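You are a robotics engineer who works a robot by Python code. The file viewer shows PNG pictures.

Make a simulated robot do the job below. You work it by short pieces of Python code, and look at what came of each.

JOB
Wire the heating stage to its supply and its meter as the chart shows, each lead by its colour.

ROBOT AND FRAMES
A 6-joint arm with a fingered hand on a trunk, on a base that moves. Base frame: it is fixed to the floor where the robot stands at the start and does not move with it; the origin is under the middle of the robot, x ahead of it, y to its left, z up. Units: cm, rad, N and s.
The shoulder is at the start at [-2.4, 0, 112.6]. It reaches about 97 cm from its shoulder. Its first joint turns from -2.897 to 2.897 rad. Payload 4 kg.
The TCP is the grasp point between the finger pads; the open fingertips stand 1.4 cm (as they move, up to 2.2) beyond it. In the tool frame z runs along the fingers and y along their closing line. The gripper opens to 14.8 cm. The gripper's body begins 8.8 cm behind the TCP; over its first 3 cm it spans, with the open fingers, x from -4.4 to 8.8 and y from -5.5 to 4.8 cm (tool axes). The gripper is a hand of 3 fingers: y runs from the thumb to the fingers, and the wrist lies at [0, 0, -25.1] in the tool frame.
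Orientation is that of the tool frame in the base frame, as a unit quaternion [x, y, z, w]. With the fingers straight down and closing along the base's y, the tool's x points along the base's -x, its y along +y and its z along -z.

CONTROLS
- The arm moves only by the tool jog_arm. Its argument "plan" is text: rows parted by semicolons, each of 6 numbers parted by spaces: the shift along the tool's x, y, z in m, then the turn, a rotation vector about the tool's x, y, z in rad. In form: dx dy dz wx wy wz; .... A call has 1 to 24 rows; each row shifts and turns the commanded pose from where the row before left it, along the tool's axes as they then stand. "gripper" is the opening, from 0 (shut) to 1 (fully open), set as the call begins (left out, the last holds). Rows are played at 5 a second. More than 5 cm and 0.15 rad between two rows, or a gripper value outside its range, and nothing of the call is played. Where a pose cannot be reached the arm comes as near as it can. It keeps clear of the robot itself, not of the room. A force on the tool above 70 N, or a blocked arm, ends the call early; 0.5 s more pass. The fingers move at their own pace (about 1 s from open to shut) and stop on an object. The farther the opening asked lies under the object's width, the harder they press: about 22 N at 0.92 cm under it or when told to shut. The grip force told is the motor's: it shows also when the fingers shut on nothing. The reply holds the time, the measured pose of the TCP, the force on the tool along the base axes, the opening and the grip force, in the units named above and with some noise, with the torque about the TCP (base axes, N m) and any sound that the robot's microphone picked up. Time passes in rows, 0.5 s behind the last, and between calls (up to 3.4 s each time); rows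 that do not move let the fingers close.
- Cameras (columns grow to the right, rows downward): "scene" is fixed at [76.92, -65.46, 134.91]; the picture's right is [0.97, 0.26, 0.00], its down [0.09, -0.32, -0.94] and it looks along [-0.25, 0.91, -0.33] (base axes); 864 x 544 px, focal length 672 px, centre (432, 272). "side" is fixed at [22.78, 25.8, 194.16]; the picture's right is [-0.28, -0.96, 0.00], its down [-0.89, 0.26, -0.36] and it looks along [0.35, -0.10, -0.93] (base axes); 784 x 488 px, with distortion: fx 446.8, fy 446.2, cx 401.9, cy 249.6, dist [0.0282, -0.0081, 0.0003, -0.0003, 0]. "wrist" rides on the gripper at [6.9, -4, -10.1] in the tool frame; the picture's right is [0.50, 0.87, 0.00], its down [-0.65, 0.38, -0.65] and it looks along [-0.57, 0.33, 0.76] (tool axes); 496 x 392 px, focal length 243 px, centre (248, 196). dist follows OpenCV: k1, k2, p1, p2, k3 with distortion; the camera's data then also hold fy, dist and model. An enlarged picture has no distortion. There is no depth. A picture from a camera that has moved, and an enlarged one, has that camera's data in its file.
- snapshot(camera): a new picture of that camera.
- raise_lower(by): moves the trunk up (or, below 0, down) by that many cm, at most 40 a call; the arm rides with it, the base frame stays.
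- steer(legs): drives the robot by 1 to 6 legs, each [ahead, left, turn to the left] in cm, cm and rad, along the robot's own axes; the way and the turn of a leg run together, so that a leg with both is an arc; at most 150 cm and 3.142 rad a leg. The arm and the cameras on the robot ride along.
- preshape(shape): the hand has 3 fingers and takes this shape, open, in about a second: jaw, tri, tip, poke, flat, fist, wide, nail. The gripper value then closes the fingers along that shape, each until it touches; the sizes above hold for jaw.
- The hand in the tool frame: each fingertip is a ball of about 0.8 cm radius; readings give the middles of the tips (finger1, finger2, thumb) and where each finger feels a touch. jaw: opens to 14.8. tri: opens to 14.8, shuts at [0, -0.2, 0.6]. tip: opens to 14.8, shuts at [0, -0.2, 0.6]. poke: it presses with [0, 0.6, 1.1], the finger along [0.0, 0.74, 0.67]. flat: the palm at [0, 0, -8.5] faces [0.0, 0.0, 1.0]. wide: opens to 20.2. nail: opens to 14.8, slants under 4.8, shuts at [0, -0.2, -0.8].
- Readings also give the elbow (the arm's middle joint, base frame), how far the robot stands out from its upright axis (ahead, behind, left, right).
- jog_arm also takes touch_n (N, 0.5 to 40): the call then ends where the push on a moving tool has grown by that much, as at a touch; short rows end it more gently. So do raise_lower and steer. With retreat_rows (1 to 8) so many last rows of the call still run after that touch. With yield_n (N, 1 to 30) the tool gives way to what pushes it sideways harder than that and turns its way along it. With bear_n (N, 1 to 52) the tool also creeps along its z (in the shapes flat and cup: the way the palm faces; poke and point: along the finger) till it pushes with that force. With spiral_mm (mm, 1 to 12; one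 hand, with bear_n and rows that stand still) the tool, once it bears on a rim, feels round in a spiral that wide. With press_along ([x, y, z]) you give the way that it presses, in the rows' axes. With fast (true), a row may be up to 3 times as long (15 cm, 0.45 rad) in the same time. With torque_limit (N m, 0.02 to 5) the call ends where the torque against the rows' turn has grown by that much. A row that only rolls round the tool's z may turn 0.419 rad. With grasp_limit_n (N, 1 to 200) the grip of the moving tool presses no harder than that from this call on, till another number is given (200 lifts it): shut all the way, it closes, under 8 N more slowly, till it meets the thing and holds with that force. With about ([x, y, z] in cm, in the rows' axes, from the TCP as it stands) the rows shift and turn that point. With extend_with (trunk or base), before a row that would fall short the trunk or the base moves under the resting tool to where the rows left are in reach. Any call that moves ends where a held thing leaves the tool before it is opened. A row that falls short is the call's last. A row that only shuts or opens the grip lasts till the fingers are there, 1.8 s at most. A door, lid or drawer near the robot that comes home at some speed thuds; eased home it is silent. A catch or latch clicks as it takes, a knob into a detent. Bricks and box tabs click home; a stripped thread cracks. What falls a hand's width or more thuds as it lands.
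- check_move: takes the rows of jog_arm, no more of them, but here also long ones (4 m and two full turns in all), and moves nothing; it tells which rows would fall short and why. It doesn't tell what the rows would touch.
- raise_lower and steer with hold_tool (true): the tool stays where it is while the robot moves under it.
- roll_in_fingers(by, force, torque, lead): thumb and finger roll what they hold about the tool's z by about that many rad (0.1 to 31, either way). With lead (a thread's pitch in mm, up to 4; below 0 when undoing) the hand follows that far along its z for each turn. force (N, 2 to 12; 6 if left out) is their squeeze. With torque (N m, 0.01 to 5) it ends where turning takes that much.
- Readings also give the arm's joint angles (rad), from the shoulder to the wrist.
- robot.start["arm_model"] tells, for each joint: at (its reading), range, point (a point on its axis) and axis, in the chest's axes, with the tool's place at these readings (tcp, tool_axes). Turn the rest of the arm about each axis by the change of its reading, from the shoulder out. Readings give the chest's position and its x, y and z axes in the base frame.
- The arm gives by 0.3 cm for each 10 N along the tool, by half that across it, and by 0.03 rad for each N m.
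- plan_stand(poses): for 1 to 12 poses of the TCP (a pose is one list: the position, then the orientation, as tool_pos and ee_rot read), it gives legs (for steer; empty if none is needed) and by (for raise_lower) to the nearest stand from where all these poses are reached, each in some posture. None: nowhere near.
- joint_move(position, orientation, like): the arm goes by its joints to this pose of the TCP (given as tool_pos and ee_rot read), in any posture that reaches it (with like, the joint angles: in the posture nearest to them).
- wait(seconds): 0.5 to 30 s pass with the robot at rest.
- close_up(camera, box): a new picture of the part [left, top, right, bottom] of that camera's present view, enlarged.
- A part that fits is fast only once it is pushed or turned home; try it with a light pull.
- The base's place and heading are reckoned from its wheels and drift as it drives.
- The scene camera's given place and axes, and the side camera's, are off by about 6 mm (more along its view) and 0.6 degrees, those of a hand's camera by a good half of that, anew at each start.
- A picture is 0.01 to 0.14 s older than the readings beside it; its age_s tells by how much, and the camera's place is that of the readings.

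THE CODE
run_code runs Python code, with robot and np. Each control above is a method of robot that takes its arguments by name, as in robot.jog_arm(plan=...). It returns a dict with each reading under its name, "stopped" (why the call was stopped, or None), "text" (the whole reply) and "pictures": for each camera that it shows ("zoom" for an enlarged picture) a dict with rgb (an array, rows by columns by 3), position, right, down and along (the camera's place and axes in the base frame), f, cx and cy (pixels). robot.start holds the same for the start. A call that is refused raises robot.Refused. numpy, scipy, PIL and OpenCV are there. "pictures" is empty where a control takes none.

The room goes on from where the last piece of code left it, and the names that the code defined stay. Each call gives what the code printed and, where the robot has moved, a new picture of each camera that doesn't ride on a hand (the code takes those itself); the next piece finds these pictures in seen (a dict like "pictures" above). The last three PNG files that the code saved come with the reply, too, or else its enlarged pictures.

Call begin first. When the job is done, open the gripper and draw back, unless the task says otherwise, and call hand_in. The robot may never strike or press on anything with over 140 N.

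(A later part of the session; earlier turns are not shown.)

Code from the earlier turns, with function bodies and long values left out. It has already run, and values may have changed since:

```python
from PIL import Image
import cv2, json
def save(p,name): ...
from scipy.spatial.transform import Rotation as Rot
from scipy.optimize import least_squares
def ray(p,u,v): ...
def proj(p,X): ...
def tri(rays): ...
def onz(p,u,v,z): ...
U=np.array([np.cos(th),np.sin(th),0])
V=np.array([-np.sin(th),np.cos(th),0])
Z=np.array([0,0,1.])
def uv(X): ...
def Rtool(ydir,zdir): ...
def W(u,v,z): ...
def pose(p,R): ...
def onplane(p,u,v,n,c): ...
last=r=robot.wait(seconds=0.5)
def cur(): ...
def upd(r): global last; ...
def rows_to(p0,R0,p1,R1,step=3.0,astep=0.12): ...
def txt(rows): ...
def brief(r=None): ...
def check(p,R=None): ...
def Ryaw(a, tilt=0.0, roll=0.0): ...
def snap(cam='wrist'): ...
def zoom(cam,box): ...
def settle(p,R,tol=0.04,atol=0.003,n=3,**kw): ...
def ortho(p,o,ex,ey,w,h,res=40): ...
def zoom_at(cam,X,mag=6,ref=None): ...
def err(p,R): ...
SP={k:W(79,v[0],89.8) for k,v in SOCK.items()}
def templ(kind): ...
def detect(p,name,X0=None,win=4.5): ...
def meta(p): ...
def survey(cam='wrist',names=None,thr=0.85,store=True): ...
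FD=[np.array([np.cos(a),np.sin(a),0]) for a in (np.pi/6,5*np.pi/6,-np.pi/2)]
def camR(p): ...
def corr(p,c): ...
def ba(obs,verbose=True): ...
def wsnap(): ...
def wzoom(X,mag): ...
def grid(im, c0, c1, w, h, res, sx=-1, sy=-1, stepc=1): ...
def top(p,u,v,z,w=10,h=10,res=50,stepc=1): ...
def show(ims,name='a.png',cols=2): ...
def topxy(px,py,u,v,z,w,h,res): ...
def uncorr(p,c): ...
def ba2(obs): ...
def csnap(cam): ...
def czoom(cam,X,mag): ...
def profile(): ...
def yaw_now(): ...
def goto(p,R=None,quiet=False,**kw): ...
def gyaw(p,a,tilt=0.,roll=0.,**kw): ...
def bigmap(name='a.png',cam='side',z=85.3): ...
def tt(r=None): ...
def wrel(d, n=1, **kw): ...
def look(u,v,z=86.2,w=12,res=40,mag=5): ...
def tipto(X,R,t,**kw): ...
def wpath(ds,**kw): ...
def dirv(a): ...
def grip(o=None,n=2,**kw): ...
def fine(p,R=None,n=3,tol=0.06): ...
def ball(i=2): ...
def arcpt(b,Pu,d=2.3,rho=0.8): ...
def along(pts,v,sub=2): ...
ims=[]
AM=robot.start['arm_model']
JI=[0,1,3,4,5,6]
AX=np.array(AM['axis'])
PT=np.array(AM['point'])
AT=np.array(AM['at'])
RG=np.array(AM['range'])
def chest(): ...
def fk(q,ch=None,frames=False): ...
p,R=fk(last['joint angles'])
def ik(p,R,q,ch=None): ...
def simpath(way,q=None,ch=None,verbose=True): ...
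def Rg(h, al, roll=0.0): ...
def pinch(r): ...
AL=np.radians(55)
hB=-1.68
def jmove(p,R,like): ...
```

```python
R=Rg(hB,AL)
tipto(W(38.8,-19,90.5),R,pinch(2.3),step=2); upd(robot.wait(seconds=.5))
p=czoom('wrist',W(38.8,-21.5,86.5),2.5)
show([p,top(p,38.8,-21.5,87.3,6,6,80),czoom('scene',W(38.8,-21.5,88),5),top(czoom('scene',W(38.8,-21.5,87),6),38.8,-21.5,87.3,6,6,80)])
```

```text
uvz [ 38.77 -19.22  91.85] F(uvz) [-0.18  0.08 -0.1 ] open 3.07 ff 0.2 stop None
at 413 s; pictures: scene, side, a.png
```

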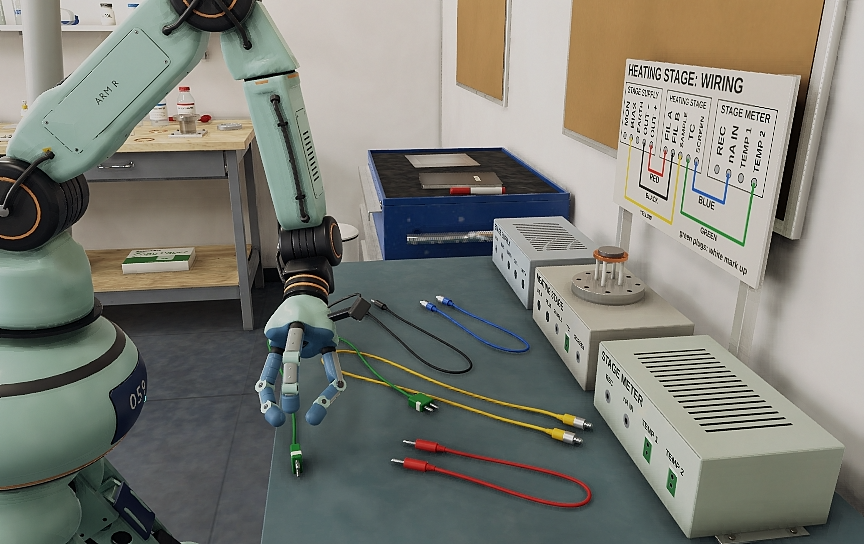

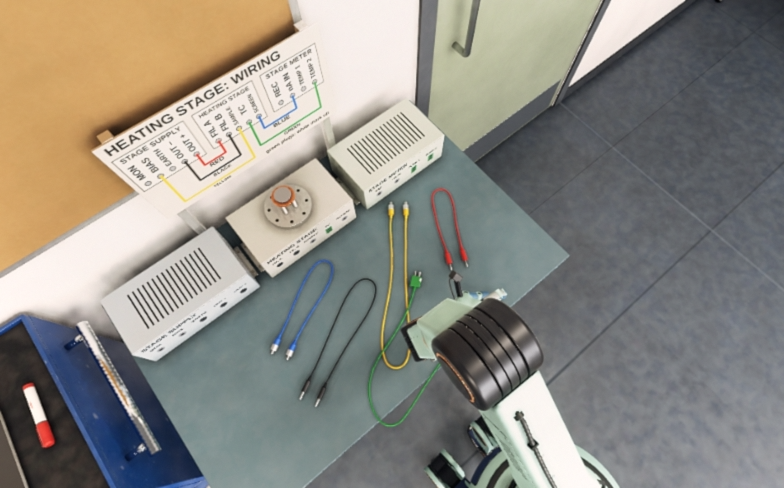

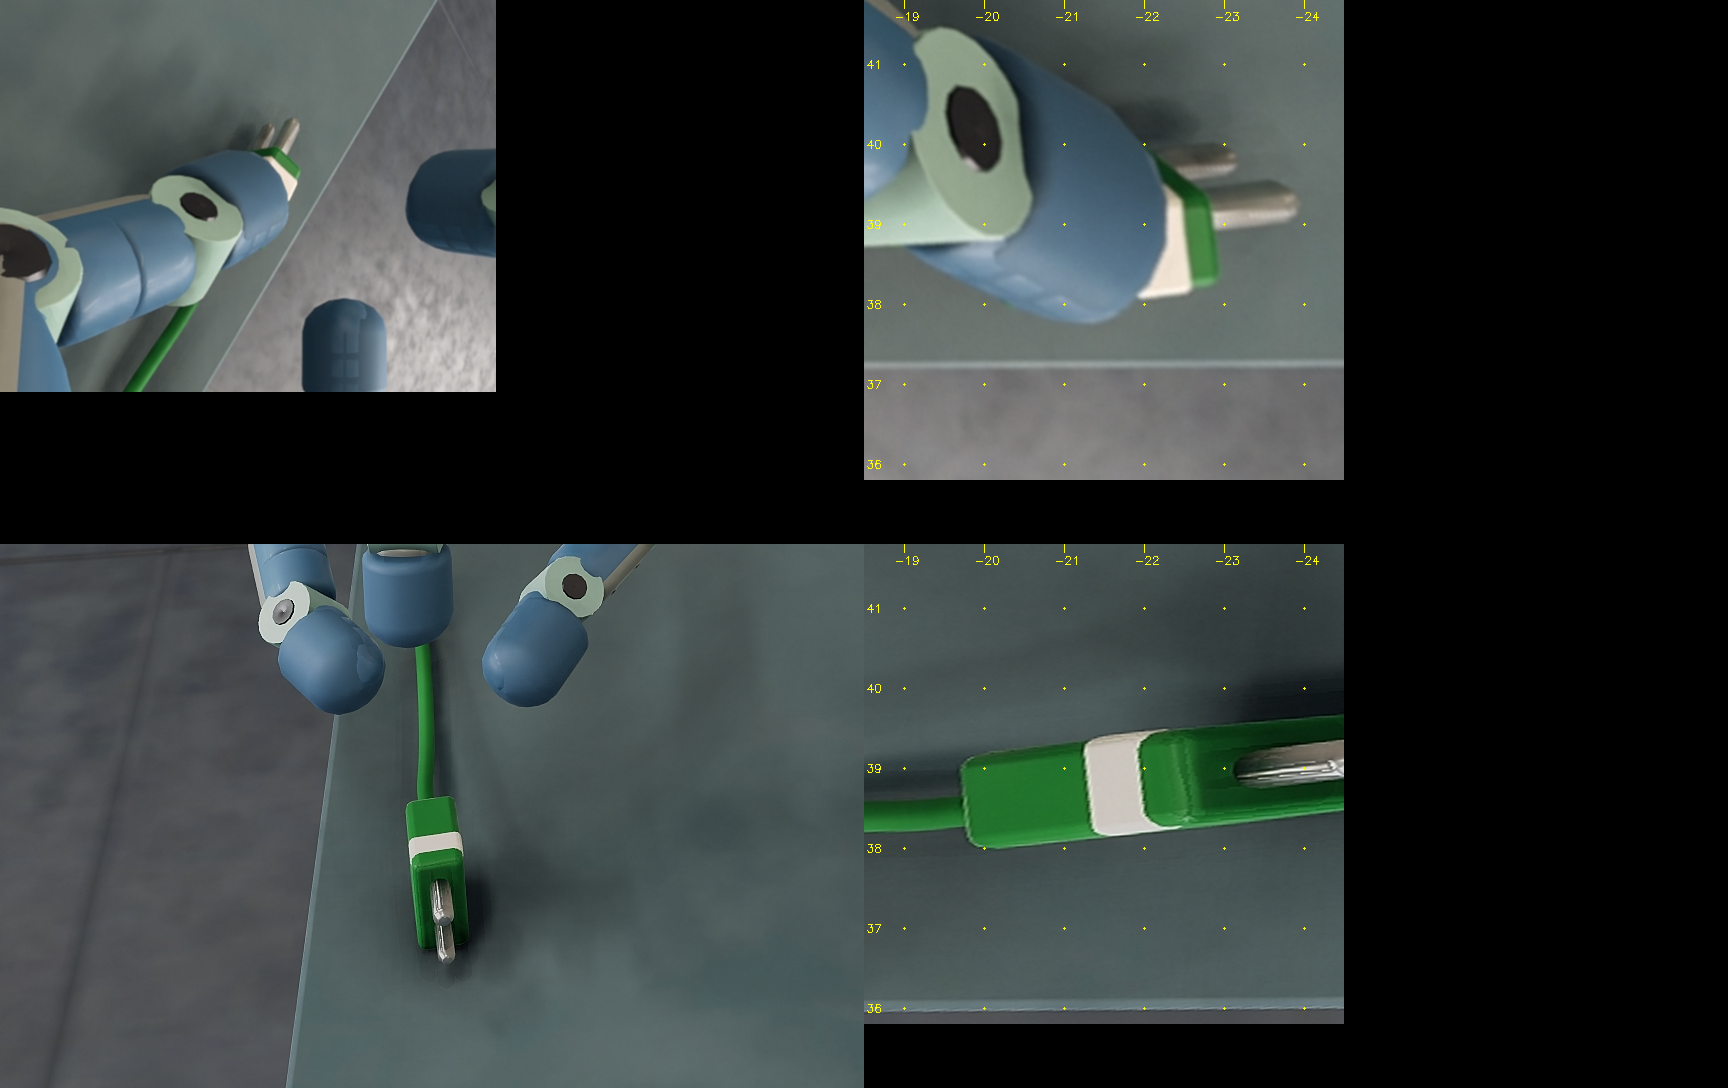

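```python
hB=-1.45; R=Rg(hB,AL); G=W(38.6,-20.7,86.4)
grip(3.4)
tipto(G+Z*2.2,R,pinch(1.45),step=0.7); fine(G+Z*2.2-R@pinch(1.45),R)
p=czoom('wrist',W(38.8,-21.5,86.5),2.5); a1=top(p,38.8,-21.5,87.3,6,6,80)
tipto(G+Z*0.4,R,pinch(1.45),step=0.3,touch_n=3); tt()
p=czoom('wrist',W(38.8,-21.5,86.5),2.5)
show([a1,top(p,38.8,-21.5,87.3,6,6,80),czoom('scene',W(38.8,-21.5,87),6),p])
```

```text
uvz [ 38.58 -20.53  89.67] F(uvz) [ 0.18 -0.08  0.1 ] open 3.44 ff 0.0 stop None
uvz [ 38.36 -20.61  87.74] F(uvz) [-0.43 -0.25  0.1 ] open 3.44 ff 0.1 stop None
uvz [ 38.36 -20.61  87.74] F [-0.43 -0.25  0.1 ] | wrist_torque: [-0.01, -0.01, 0.0] | opening: 3.44 | finger_force: 0.1 | fingertips: [[2.2, 1.31, 0.61], [-2.22, 1.29, 0.64], [-0.02, -2.5, 0.55]]
at 418 s; pictures: scene, side, a.png
```

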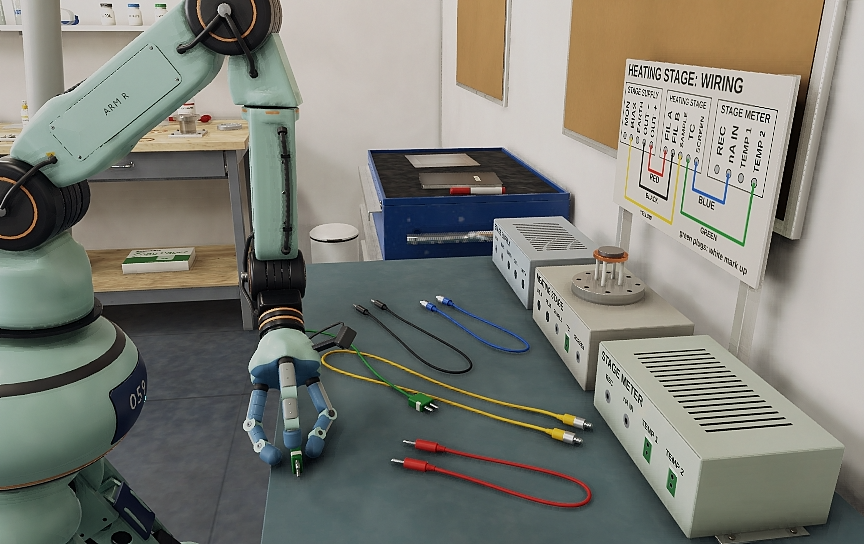

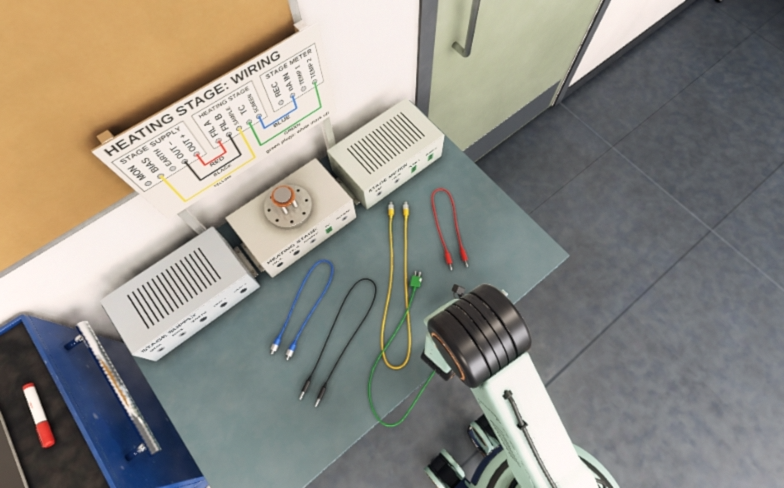

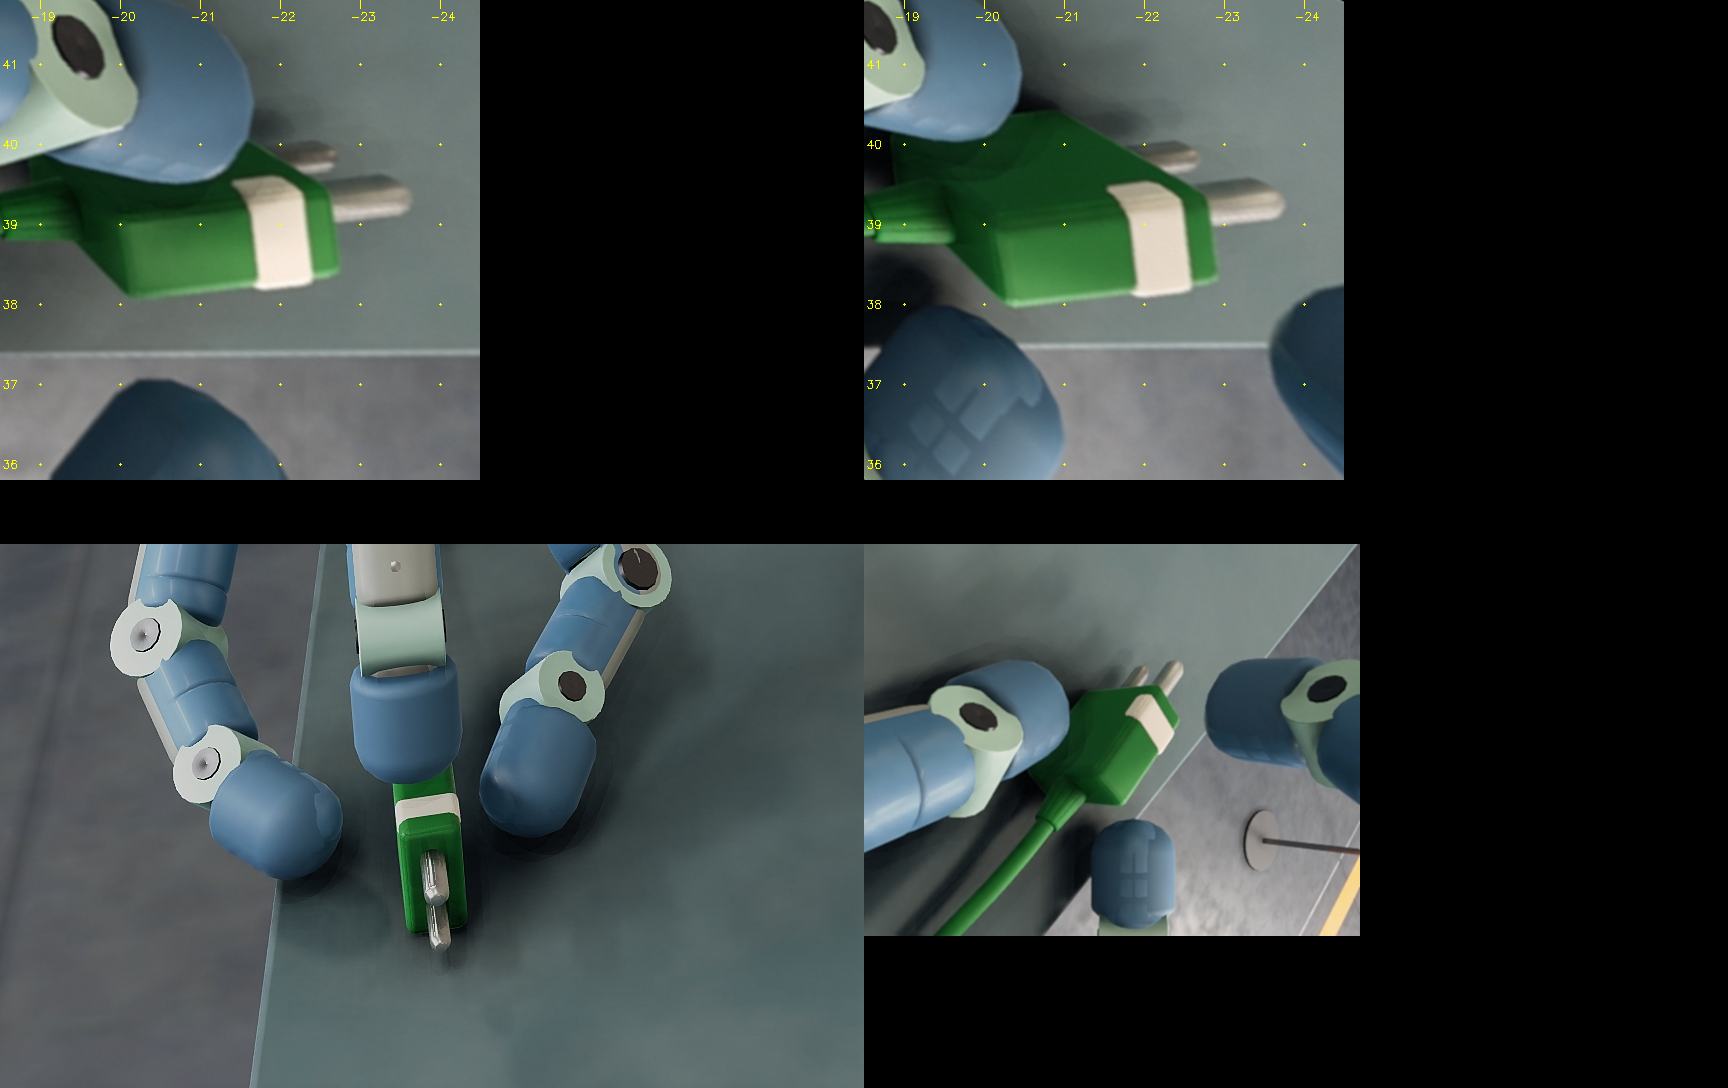

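```python
G=W(38.68,-20.8,86.42)
grip(2.5,grasp_limit_n=200)
fine(G-R@pinch(1.45),R,n=4); tt()
ims=[czoom('scene',W(38.8,-21.5,87),6)]
for o in (1.8,1.3,0.9):
    grip(o,3); tt(); ims.append(czoom('scene',W(38.8,-21.5,87),6))
show([np.asarray(i['rgb'])[40:480,180:680] for i in ims])
show([czoom('wrist',W(38.8,-21.5,86.5),2.5)],'b.png')
```

```text
uvz [ 38.69 -20.78  87.33] F [ 0.07 -0.35 -0.2 ] | wrist_torque: [0.05, 0.0, -0.02] | opening: 2.37 | finger_force: 0.1 | fingertips: [[1.78, 1.08, 0.6], [-1.75, 1.03, 0.59], [0.01, -2.11, 0.73]]
uvz [ 38.57 -20.8   87.17] F [ 0.03 -0.1   0.52] | wrist_torque: [0.0, 0.0, 0.01] | opening: 1.72 | finger_force: 2.2 | fingertips: [[1.19, 0.66, 0.56], [-1.15, 0.75, 0.56], [-0.03, -1.59, 0.52]] | touch: [[0.79, 0.3, 0.86], [-0.97, 0.12, 0.48], [-0.32, -1.04, 0.55]]
uvz [ 38.65 -20.79  87.26] F [ 0.06 -0.65  2.08] | wrist_torque: [-0.12, -0.03, -0.03] | opening: 1.83 | finger_force: 11.8 | fingertips: [[1.16, 0.71, 0.38], [-1.07, 0.58, 0.41], [-0.01, -1.41, 0.37]] | touch: [[0.93, 0.57, 1.17], [-0.87, 0.21, 0.41], [-0.33, -0.93, 0.46]]
uvz [ 38.58 -20.83  87.4 ] F [ 0.39 -1.86  5.18] | wrist_torque: [-0.18, -0.11, 0.0] | opening: 1.8 | finger_force: 21.7 | fingertips: [[1.14, 0.64, 0.3], [-1.02, 0.6, 0.44], [-0.05, -1.33, 0.4]] | touch: [[0.8, 0.66, 1.22], [-0.68, 0.24, 0.37], [-0.19, -0.89, 0.37]]
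at 425 s; pictures: scene, side, a.png, b.png
```

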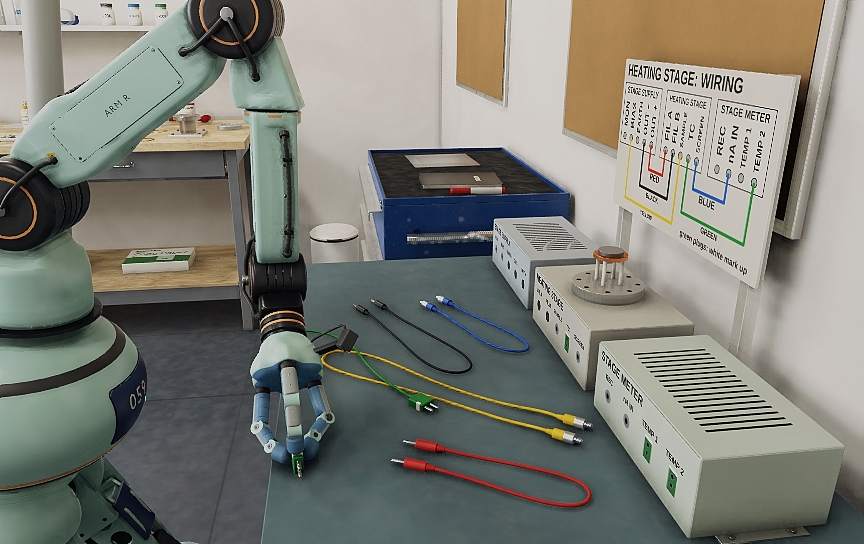

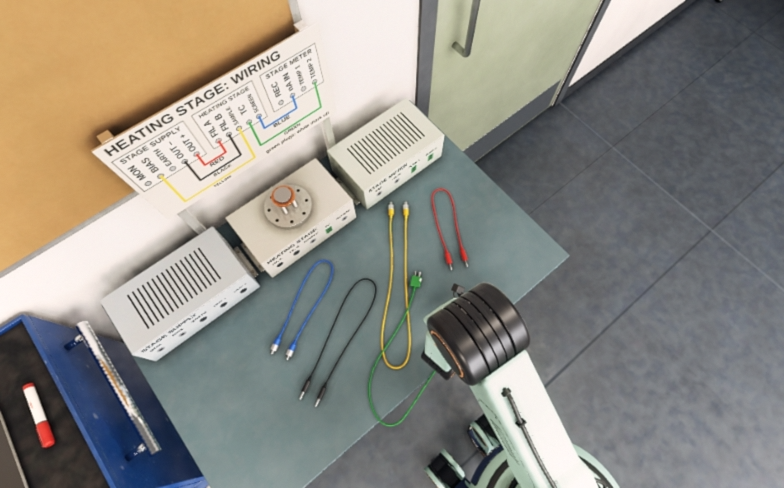

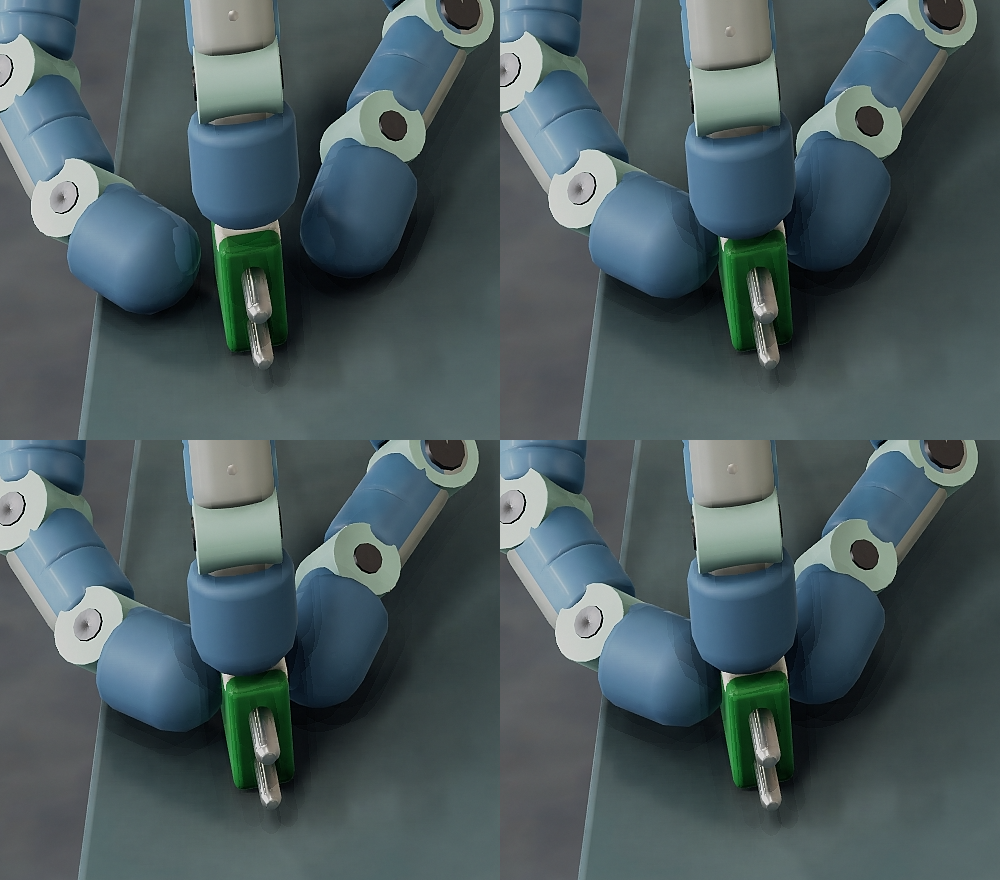

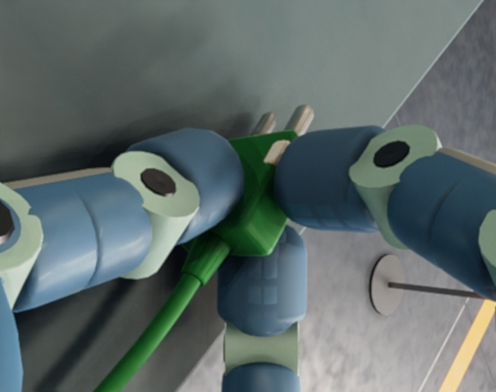

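```python
wrel((0,0,1.0),8); tt()
wrel((1.5,-1,2.5),5); upd(robot.wait(seconds=1.5)); tt()
p,R=cur()
show([czoom('scene',p,6),czoom('wrist',p+R@np.array([0,0,2]),2.5)])
```

```text
uvz [ 38.53 -20.73  88.18] F [-0.21  0.53 -0.1 ] | wrist_torque: [0.03, 0.01, -0.01] | opening: 1.73 | finger_force: 19.9 | fingertips: [[0.84, 0.45, 0.36], [-1.06, 0.63, 0.35], [-0.05, -1.33, 0.4]] | touch: [[0.62, 0.22, 0.9], [-0.81, 0.0, 0.32], [-0.27, -0.88, 0.42]]
uvz [ 40.06 -21.66  90.62] F [-0.06 -0.08 -0.05] | wrist_torque: [0.01, -0.01, 0.0] | opening: 1.76 | finger_force: 20.5 | fingertips: [[0.83, 0.55, 0.23], [-1.03, 0.54, 0.48], [-0.09, -1.43, 0.33]] | touch: [[0.46, 0.22, 0.8], [-0.81, 0.1, 0.49], [-0.28, -0.88, 0.38]]
at 430 s; pictures: scene, side, a.png
```

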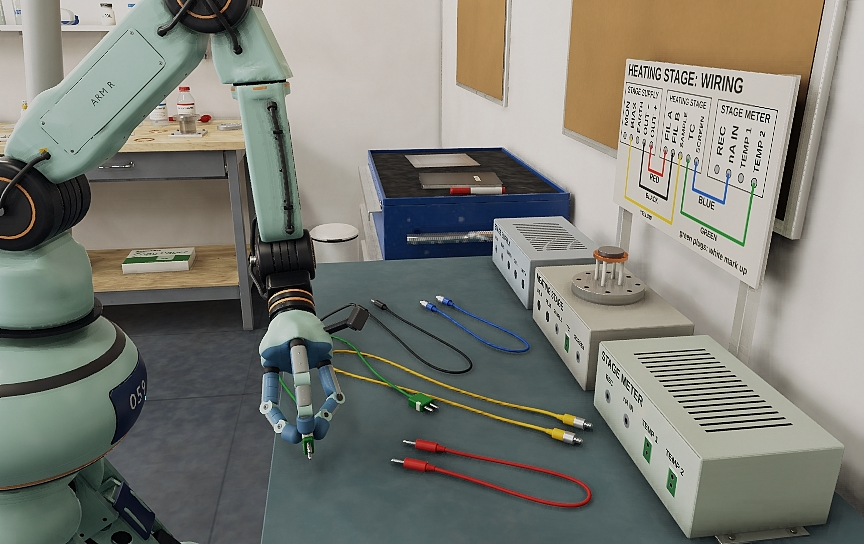

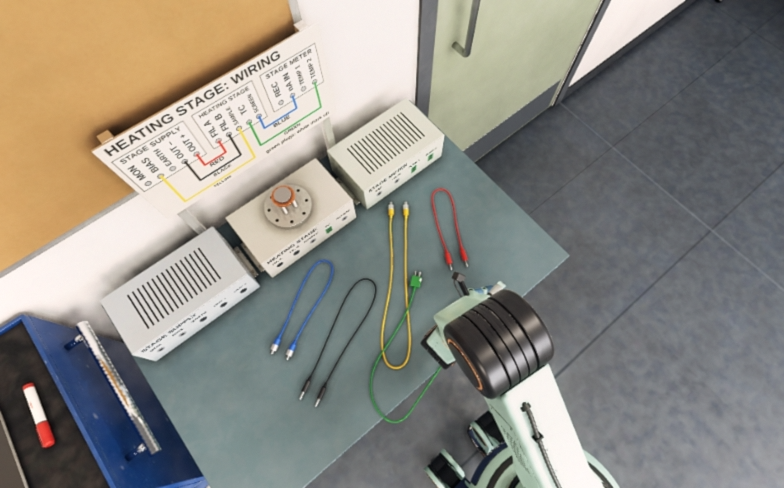

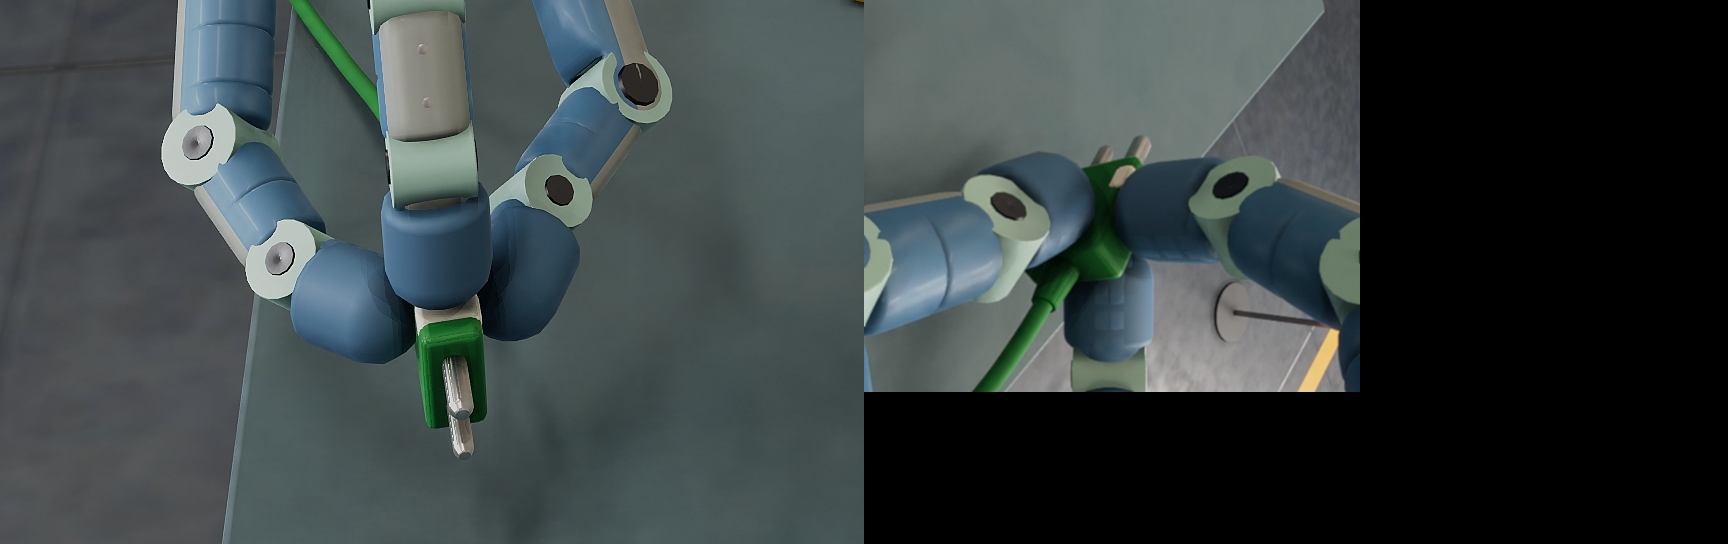

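```python
AL2=np.radians(62)
way=[(W(44,-28,97),Rg(-1.15,AL)),(W(54,-35,98),Rg(-0.6,AL)),(W(63,-36,96),Rg(-0.15,AL2)),(W(71,-35,91.5),Rg(0,AL2))]
q,ok=simpath(way)
if ok:
    for p_,R_ in way: 
        r=goto(p_,R_,step=1.2,astep=0.06)
        if r['stopped']: break
tt()
p,R=cur()
show([czoom('scene',p+2*U,6),czoom('wrist',p+R@np.array([0,0,3]),2)])
```

```text
[ 44. -28.  97.] q [ 0.36  0.41  2.38  0.92 -0.77  0.85] maxstep 0.12 min|q6| 0.77 
[ 54. -35.  98.] q [ 0.67  0.5   2.11 -0.2  -0.54  1.24] maxstep 0.22 min|q6| 0.54 
[ 63. -36.  96.] q [ 0.75  0.75  1.77 -0.92 -0.75  1.59] maxstep 0.17 min|q6| 0.58 
[ 71.  -35.   91.5] q [ 0.69  0.97  1.43 -1.13 -0.72  1.76] maxstep 0.10 min|q6| 0.72 
uvz [ 44.07 -28.12  97.14] F(uvz) [-0.22 -0.01  0.7 ] open 1.77 ff 21.1 stop None
uvz [ 53.93 -35.    97.87] F(uvz) [-0.68 -0.58 -0.3 ] open 1.89 ff 22.1 stop None
uvz [ 63.16 -36.29  96.15] F(uvz) [ 0.17  0.91 -0.7 ] open 1.8 ff 20.7 stop None
uvz [ 70.84 -34.66  91.6 ] F(uvz) [-0.34  0.47 -0.3 ] open 1.82 ff 21.4 stop None
uvz [ 70.84 -34.66  91.6 ] F [-0.34  0.47 -0.3 ] | wrist_torque: [-0.03, -0.02, 0.03] | opening: 1.82 | finger_force: 21.4 | fingertips: [[0.77, 0.41, 0.23], [-1.05, 0.5, 0.2], [-0.09, -1.43, 0.33]] | touch: [[0.29, 0.12, 0.5], [-0.87, 0.13, 0.44], [-0.22, -0.98, 0.47]]
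at 439 s; pictures: scene, side, a.png
```

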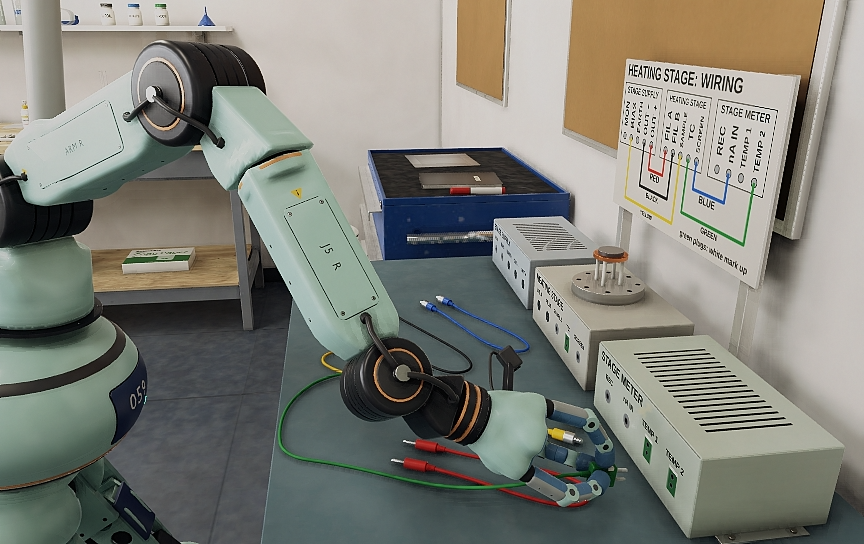

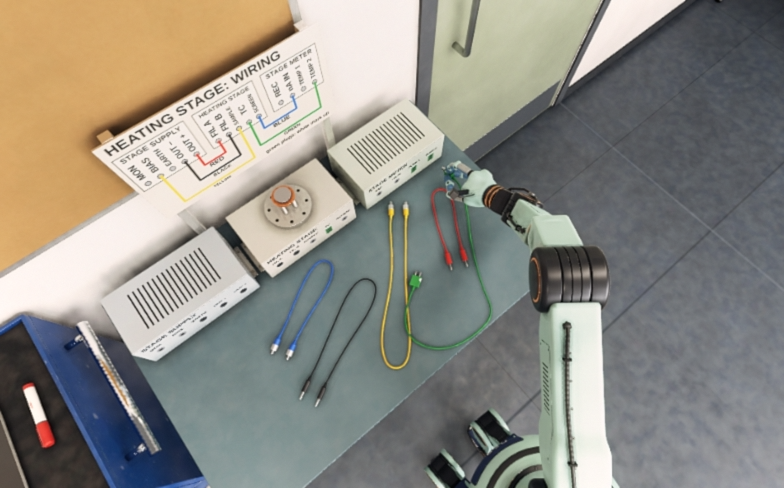

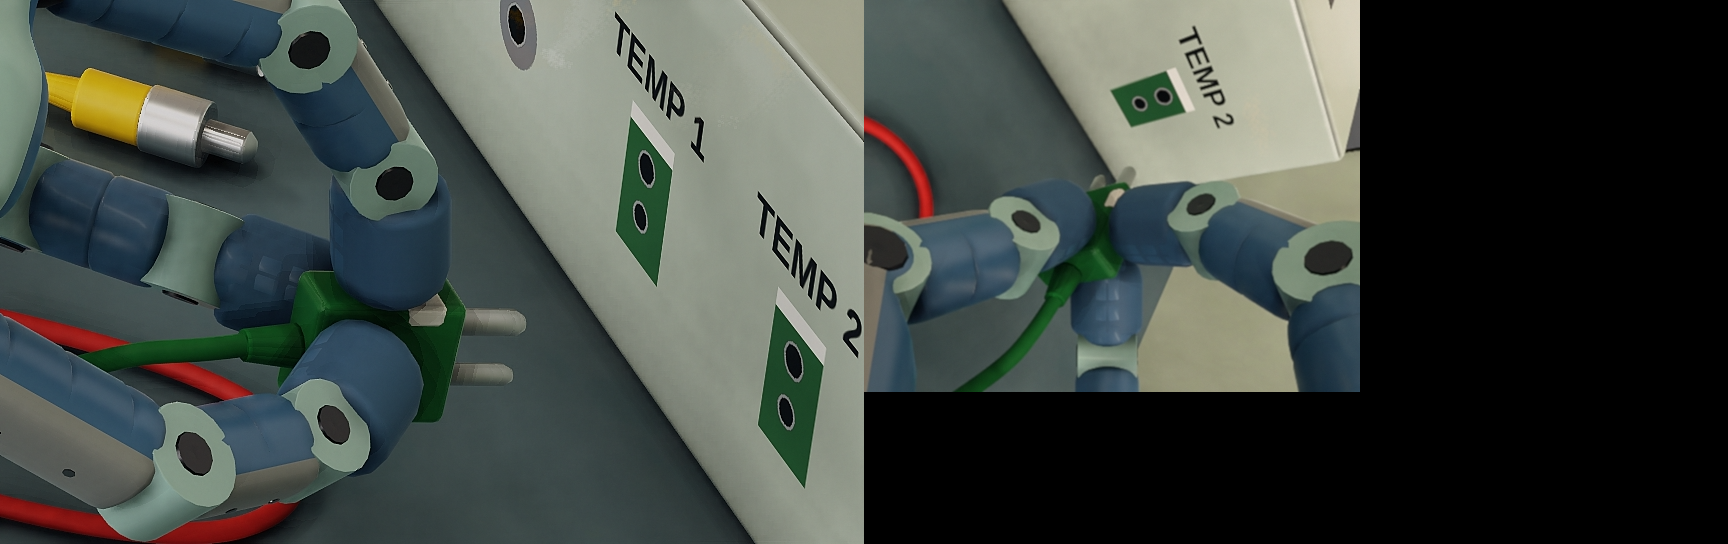

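```python
def ticks(p,stepp=50):
    im=np.asarray(p['rgb']).astype(np.uint8).copy(); h,w=im.shape[:2]
    for x in range(0,w,stepp):
        cv2.putText(im,str(x),(x+2,10),0,0.33,(255,255,0),1)
        for y in range(0,h,stepp): cv2.circle(im,(x,y),1,(255,255,0),-1)
    for y in range(stepp,h,stepp): cv2.putText(im,str(y),(2,y+4),0,0.33,(255,255,0),1)
    return im
def views(X=None,mw=4):
    p,R=cur(); X=p+R@np.array([0,0,1.5]) if X is None else X
    return dict(scene=czoom('scene',X,6),wrist=czoom('wrist',X,mw),side=czoom('side',X,6),tool=(p,R))
def showv(v,cams=('scene','wrist','side')):
    for c,n in zip(cams,('a.png','b.png','c.png')):
        im=v[c] if not isinstance(v[c],dict) else np.asarray(v[c]['rgb']).astype(np.uint8)
        if c=='wrist': im=cv2.resize(im,None,fx=2,fy=2,interpolation=cv2.INTER_CUBIC)
        Image.fromarray(im).save(n)
vw=views(); showv(vw)
```

```text
at 439 s; pictures: a.png, b.png, c.png
```

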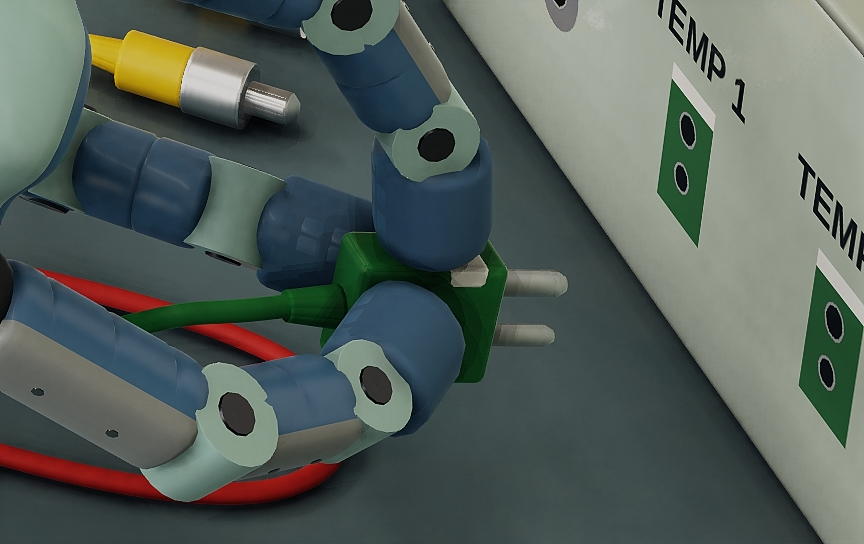

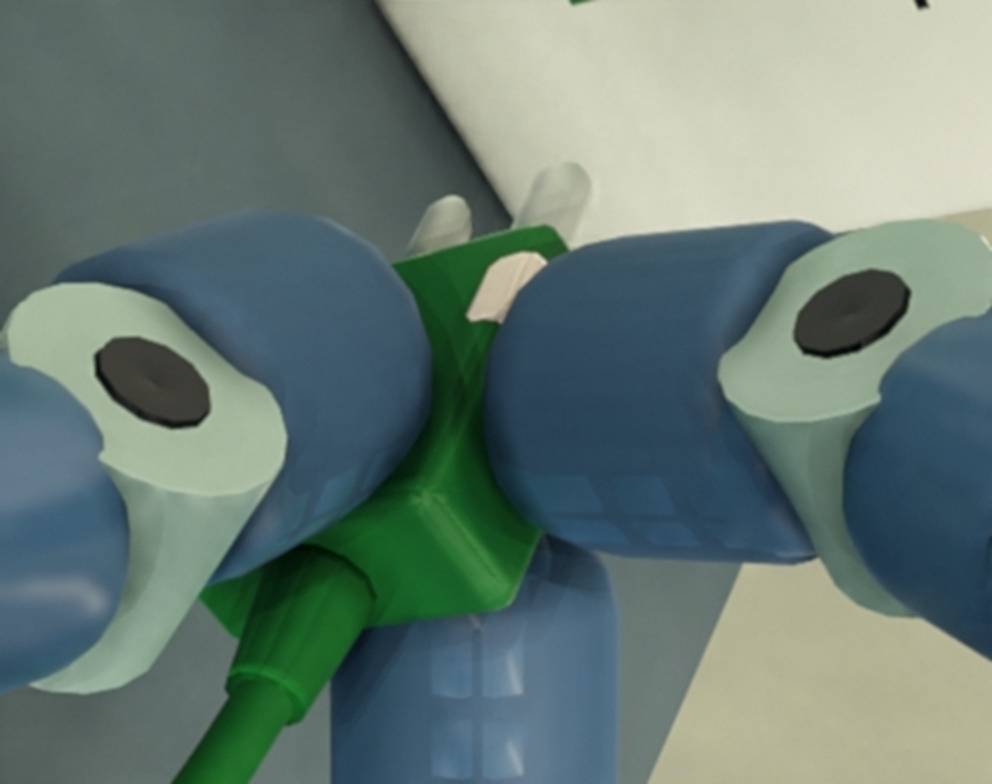

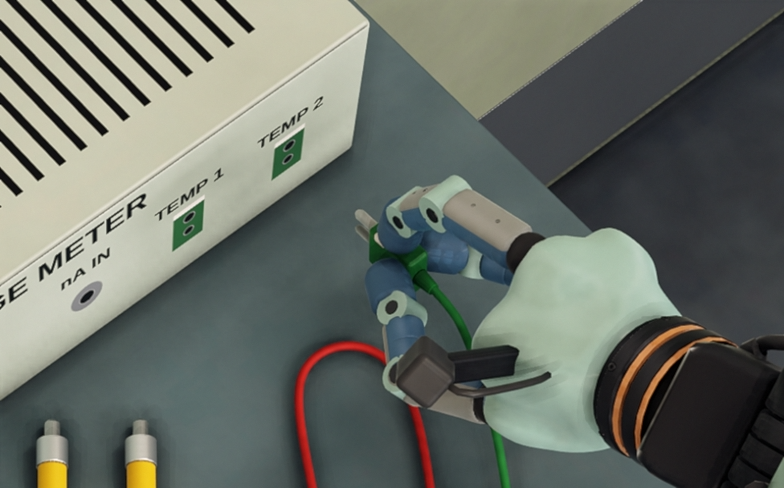

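```python
def sockobs(cam,name,mag=None):
    z=czoom(cam,SP[name],mag or (6 if cam!='wrist' else 3)); X,sc,im=detect(z,name)
    return (z,X,sc)
for k in ('TEMP2','TEMP1','nA'):
    for cam in('wrist','scene','side'):
        try:
            z,X,sc=sockobs(cam,k); print(k,cam,None if X is None else uv(X-SP[k]),round(sc,2))
        except Exception as e: print(k,cam,e)
def fitplug(vw,pts,model,R0,p0):
    def res(x):
        R=Rot.from_rotvec(x[3:]).as_matrix()@R0; out=[]
        for cam,d in pts.items():
            c=vw[cam]
            for k,px in d.items():
                X=x[:3]+R@model[k]; dd=(X-c['position'])@c['along']
                e=(proj(c,X)-np.array(px)/(2 if cam=='wrist' else 1))*dd/c['f']
                out+=list(e+x_off[cam])
        return np.array(out)
    cams=list(pts); 
    def res2(y):
        global x_off
        x_off={c:y[6+2*i:8+2*i] for i,c in enumerate(cams)}
        return np.r_[res(y[:6])/0.03,y[6:]/0.15,y[3:6]/1.0]
    s=least_squares(res2,np.r_[p0,np.zeros(3+2*len(cams))])
    R=Rot.from_rotvec(s.x[3:6]).as_matrix()@R0
    print('resid',res(s.x[:6]),'offs',s.x[6:])
    return s.x[:3],R
GM={'k':np.array([-0.21,0,0.535]),'n':np.array([-0.18,0,-0.535]),'re':np.array([-4.9,0,0]),'tl':np.array([-3.85,0.55,1.1]),'tr':np.array([-3.85,-0.55,1.1])}
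B0=np.column_stack([U,V,Z])
pp,Rp=fitplug(vw,{'scene':{'k':(556,284),'n':(545,336),'re':(286,306)},'wrist':{'k':(562,190),'n':(450,218),'re':(265,700),'tl':(425,492),'tr':(505,605)},'side':{'k':(361,215),'n':(360,229),'re':(433,291)}},GM,B0,cur()[0]+3*U)
def rep(pp,Rp): print('tip',uv(pp),'rot(u,v,z) deg',np.degrees(uv(Rot.from_matrix(Rp@B0.T).as_rotvec())))
rep(pp,Rp)
```

```text
TEMP2 wrist [0.   0.23 0.11] 0.98
TEMP2 scene [-0.   -0.01  0.02] 0.89
TEMP2 side [ 0.   -0.03  0.01] 0.96
TEMP1 wrist [0.   0.26 0.1 ] 0.96
TEMP1 scene [-0.  0.  0.] 0.86
TEMP1 side [-0.   -0.01 -0.01] 0.96
nA wrist None 0
nA scene [-0.    0.   -0.02] 0.93
nA side [ 0.    0.01 -0.  ] 0.98
resid [-0.1  -0.02 -0.07 -0.07  0.16  0.07  0.03  0.08  0.01  0.05 -0.01 -0.09 -0.02 -0.04 -0.    0.01  0.05  0.04  0.03  0.05 -0.08 -0.09] offs [ 0.39  0.5  -0.26 -0.15 -0.11  0.03]
tip [ 74.11 -34.64  90.45] rot(u,v,z) deg [ 1.51  5.2  -0.74]
at 439 s; pictures: 737_zoom.png, 739_zoom.png, 741_zoom.png
```

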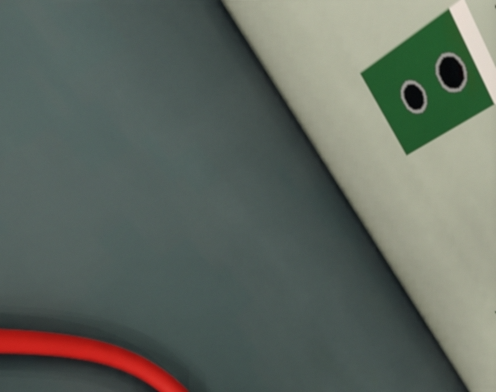

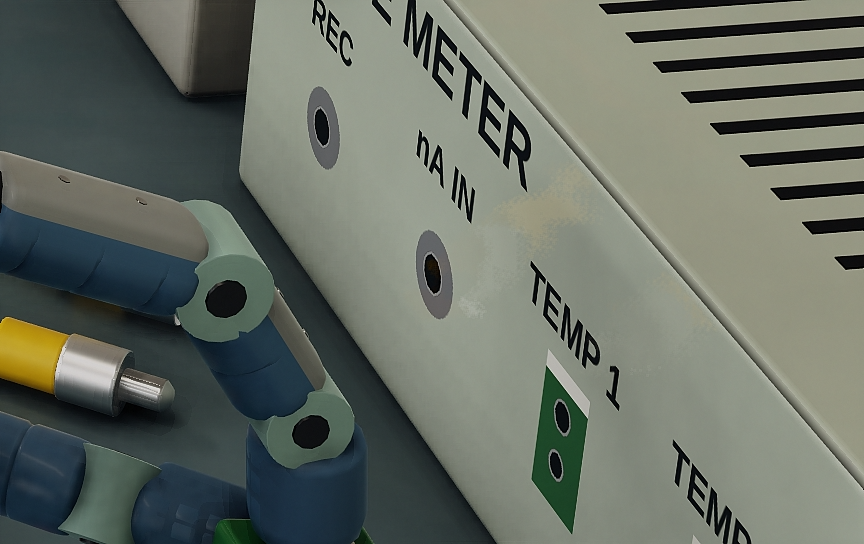

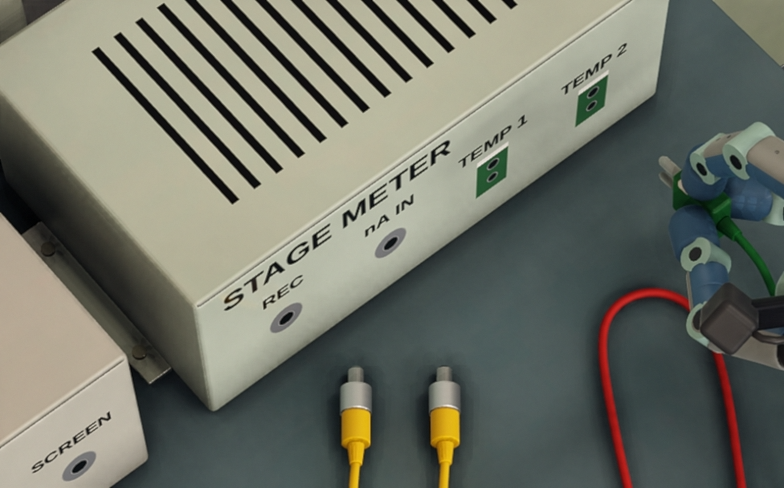

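```python
for k,a,b,c in [('k',(556,284),(361,215),(281,95)),('n',(545,336),(360,229),(225,109)),('re',(286,306),(433,291),(132.5,350))]:
    X,e=tri([ray(vw['scene'],*a),ray(vw['side'],*b)]); o,d=ray(vw['wrist'],*c)
    Y=o+d*((X-o)@d)
    print(k,uv(X),e,'wrist ray off',uv(Y-X),'dist',np.linalg.norm(X-o),uv(d))
p,R=vw['tool']; print(uv(p))
# camera housing / knuckle marks for a frame check
print(proj(vw['side'],vw['wrist']['position']))
for i in range(3): print(proj(vw['scene'],p+R@np.array(last['fingertips'][i])),proj(vw['side'],p+R@np.array(last['fingertips'][i])),2*proj(vw['wrist'],p+R@np.array(last['fingertips'][i])))
```

```text
k [ 74.38 -34.83  90.44] [0.07, 0.07] wrist ray off [ 0.08  0.17 -0.04] dist 15.562998642151111 [ 0.68 -0.45 -0.58]
n [ 74.29 -34.84  89.34] [0.05, 0.05] wrist ray off [ 0.08  0.18 -0.04] dist 16.16388411151147 [ 0.65 -0.43 -0.63]
re [ 69.4  -34.71  90.43] [0.07, 0.07] wrist ray off [-0.03  0.05 -0.05] dist 12.685466746972521 [ 0.43 -0.55 -0.71]
[ 70.84 -34.66  91.6 ]
[418.92 362.33]
[399.36 207.62] [404.64 237.67] [617.67 445.73]
[373.03 308.99] [429.29 253.04] [484.02 637.51]
[333.1  243.78] [391.68 280.6 ] [301.24 412.64]
at 439 s; pictures: none, as the robot has not moved
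```

```python
GM={'k':np.array([-0.21,0,0.535]),'n':np.array([-0.18,0,-0.535]),'re':np.array([-5.15,0,0]),'tl':np.array([-4.05,0.55,1.1]),'tr':np.array([-4.05,-0.55,1.1])}
pp,Rp=fitplug(vw,{'scene':{'k':(556,284),'n':(545,336),'re':(286,306)},'wrist':{'k':(562,190),'n':(450,218),'re':(265,700),'tl':(425,492),'tr':(505,605)},'side':{'k':(361,215),'n':(360,229),'re':(433,291)}},GM,B0,cur()[0]+3*U)
rep(pp,Rp)
def sethold(pp,Rp,tool):
    global HT,HR
    p,R=tool; HT=R.T@(pp-p); HR=R.T@Rp
def plugpose():
    p,R=cur(); return p+R@HT,R@HR
def plugto(X,Rp=None,fin=True,**kw):
    R=cur()[1] if Rp is None else Rp@HR.T
    r=goto(X-R@HT,R,**kw)
    if fin and not r['stopped']: fine(X-R@HT,R)
    return r
sethold(pp,Rp,vw['tool'])
S=SP['TEMP2']
plugto(S-3*U+0.5*Z,B0,step=0.7,astep=0.03)
plugto(S-0.7*U,B0,step=0.3,touch_n=4)
rep(*plugpose()); tt()
vw=views(S-1.5*U,3.5); showv(vw)
```

```text
resid [-0.02  0.01 -0.01 -0.04  0.01  0.01  0.01  0.04  0.01  0.02  0.01 -0.04 -0.02 -0.02 -0.01  0.01 -0.01  0.01 -0.02  0.02  0.02 -0.03] offs [ 0.22  0.22 -0.1  -0.07  0.04 -0.01]
tip [ 74.4  -34.67  90.07] rot(u,v,z) deg [ 1.24  6.37 -0.88]
uvz [ 73.12 -35.4   90.29] F(uvz) [ 0.16  0.37 -0.7 ] open 1.77 ff 21.0 stop None
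uvz [ 75.33 -35.14  89.91] F(uvz) [ 0.11  0.5  -0.4 ] open 1.8 ff 21.1 stop None
tip [ 78.94 -35.07  88.63] rot(u,v,z) deg [-0.09  0.02  0.09]
uvz [ 75.24 -35.1   89.76] F [0.12 0.28 0.  ] | wrist_torque: [-0.02, 0.01, -0.04] | opening: 1.8 | finger_force: 20.8 | fingertips: [[0.77, 0.41, 0.23], [-1.05, 0.5, 0.2], [-0.09, -1.43, 0.33]] | touch: [[0.31, 0.07, 0.51], [-0.82, 0.12, 0.39], [-0.15, -1.03, 0.4]]
at 447 s; pictures: scene, side, a.png, b.png, c.png
```

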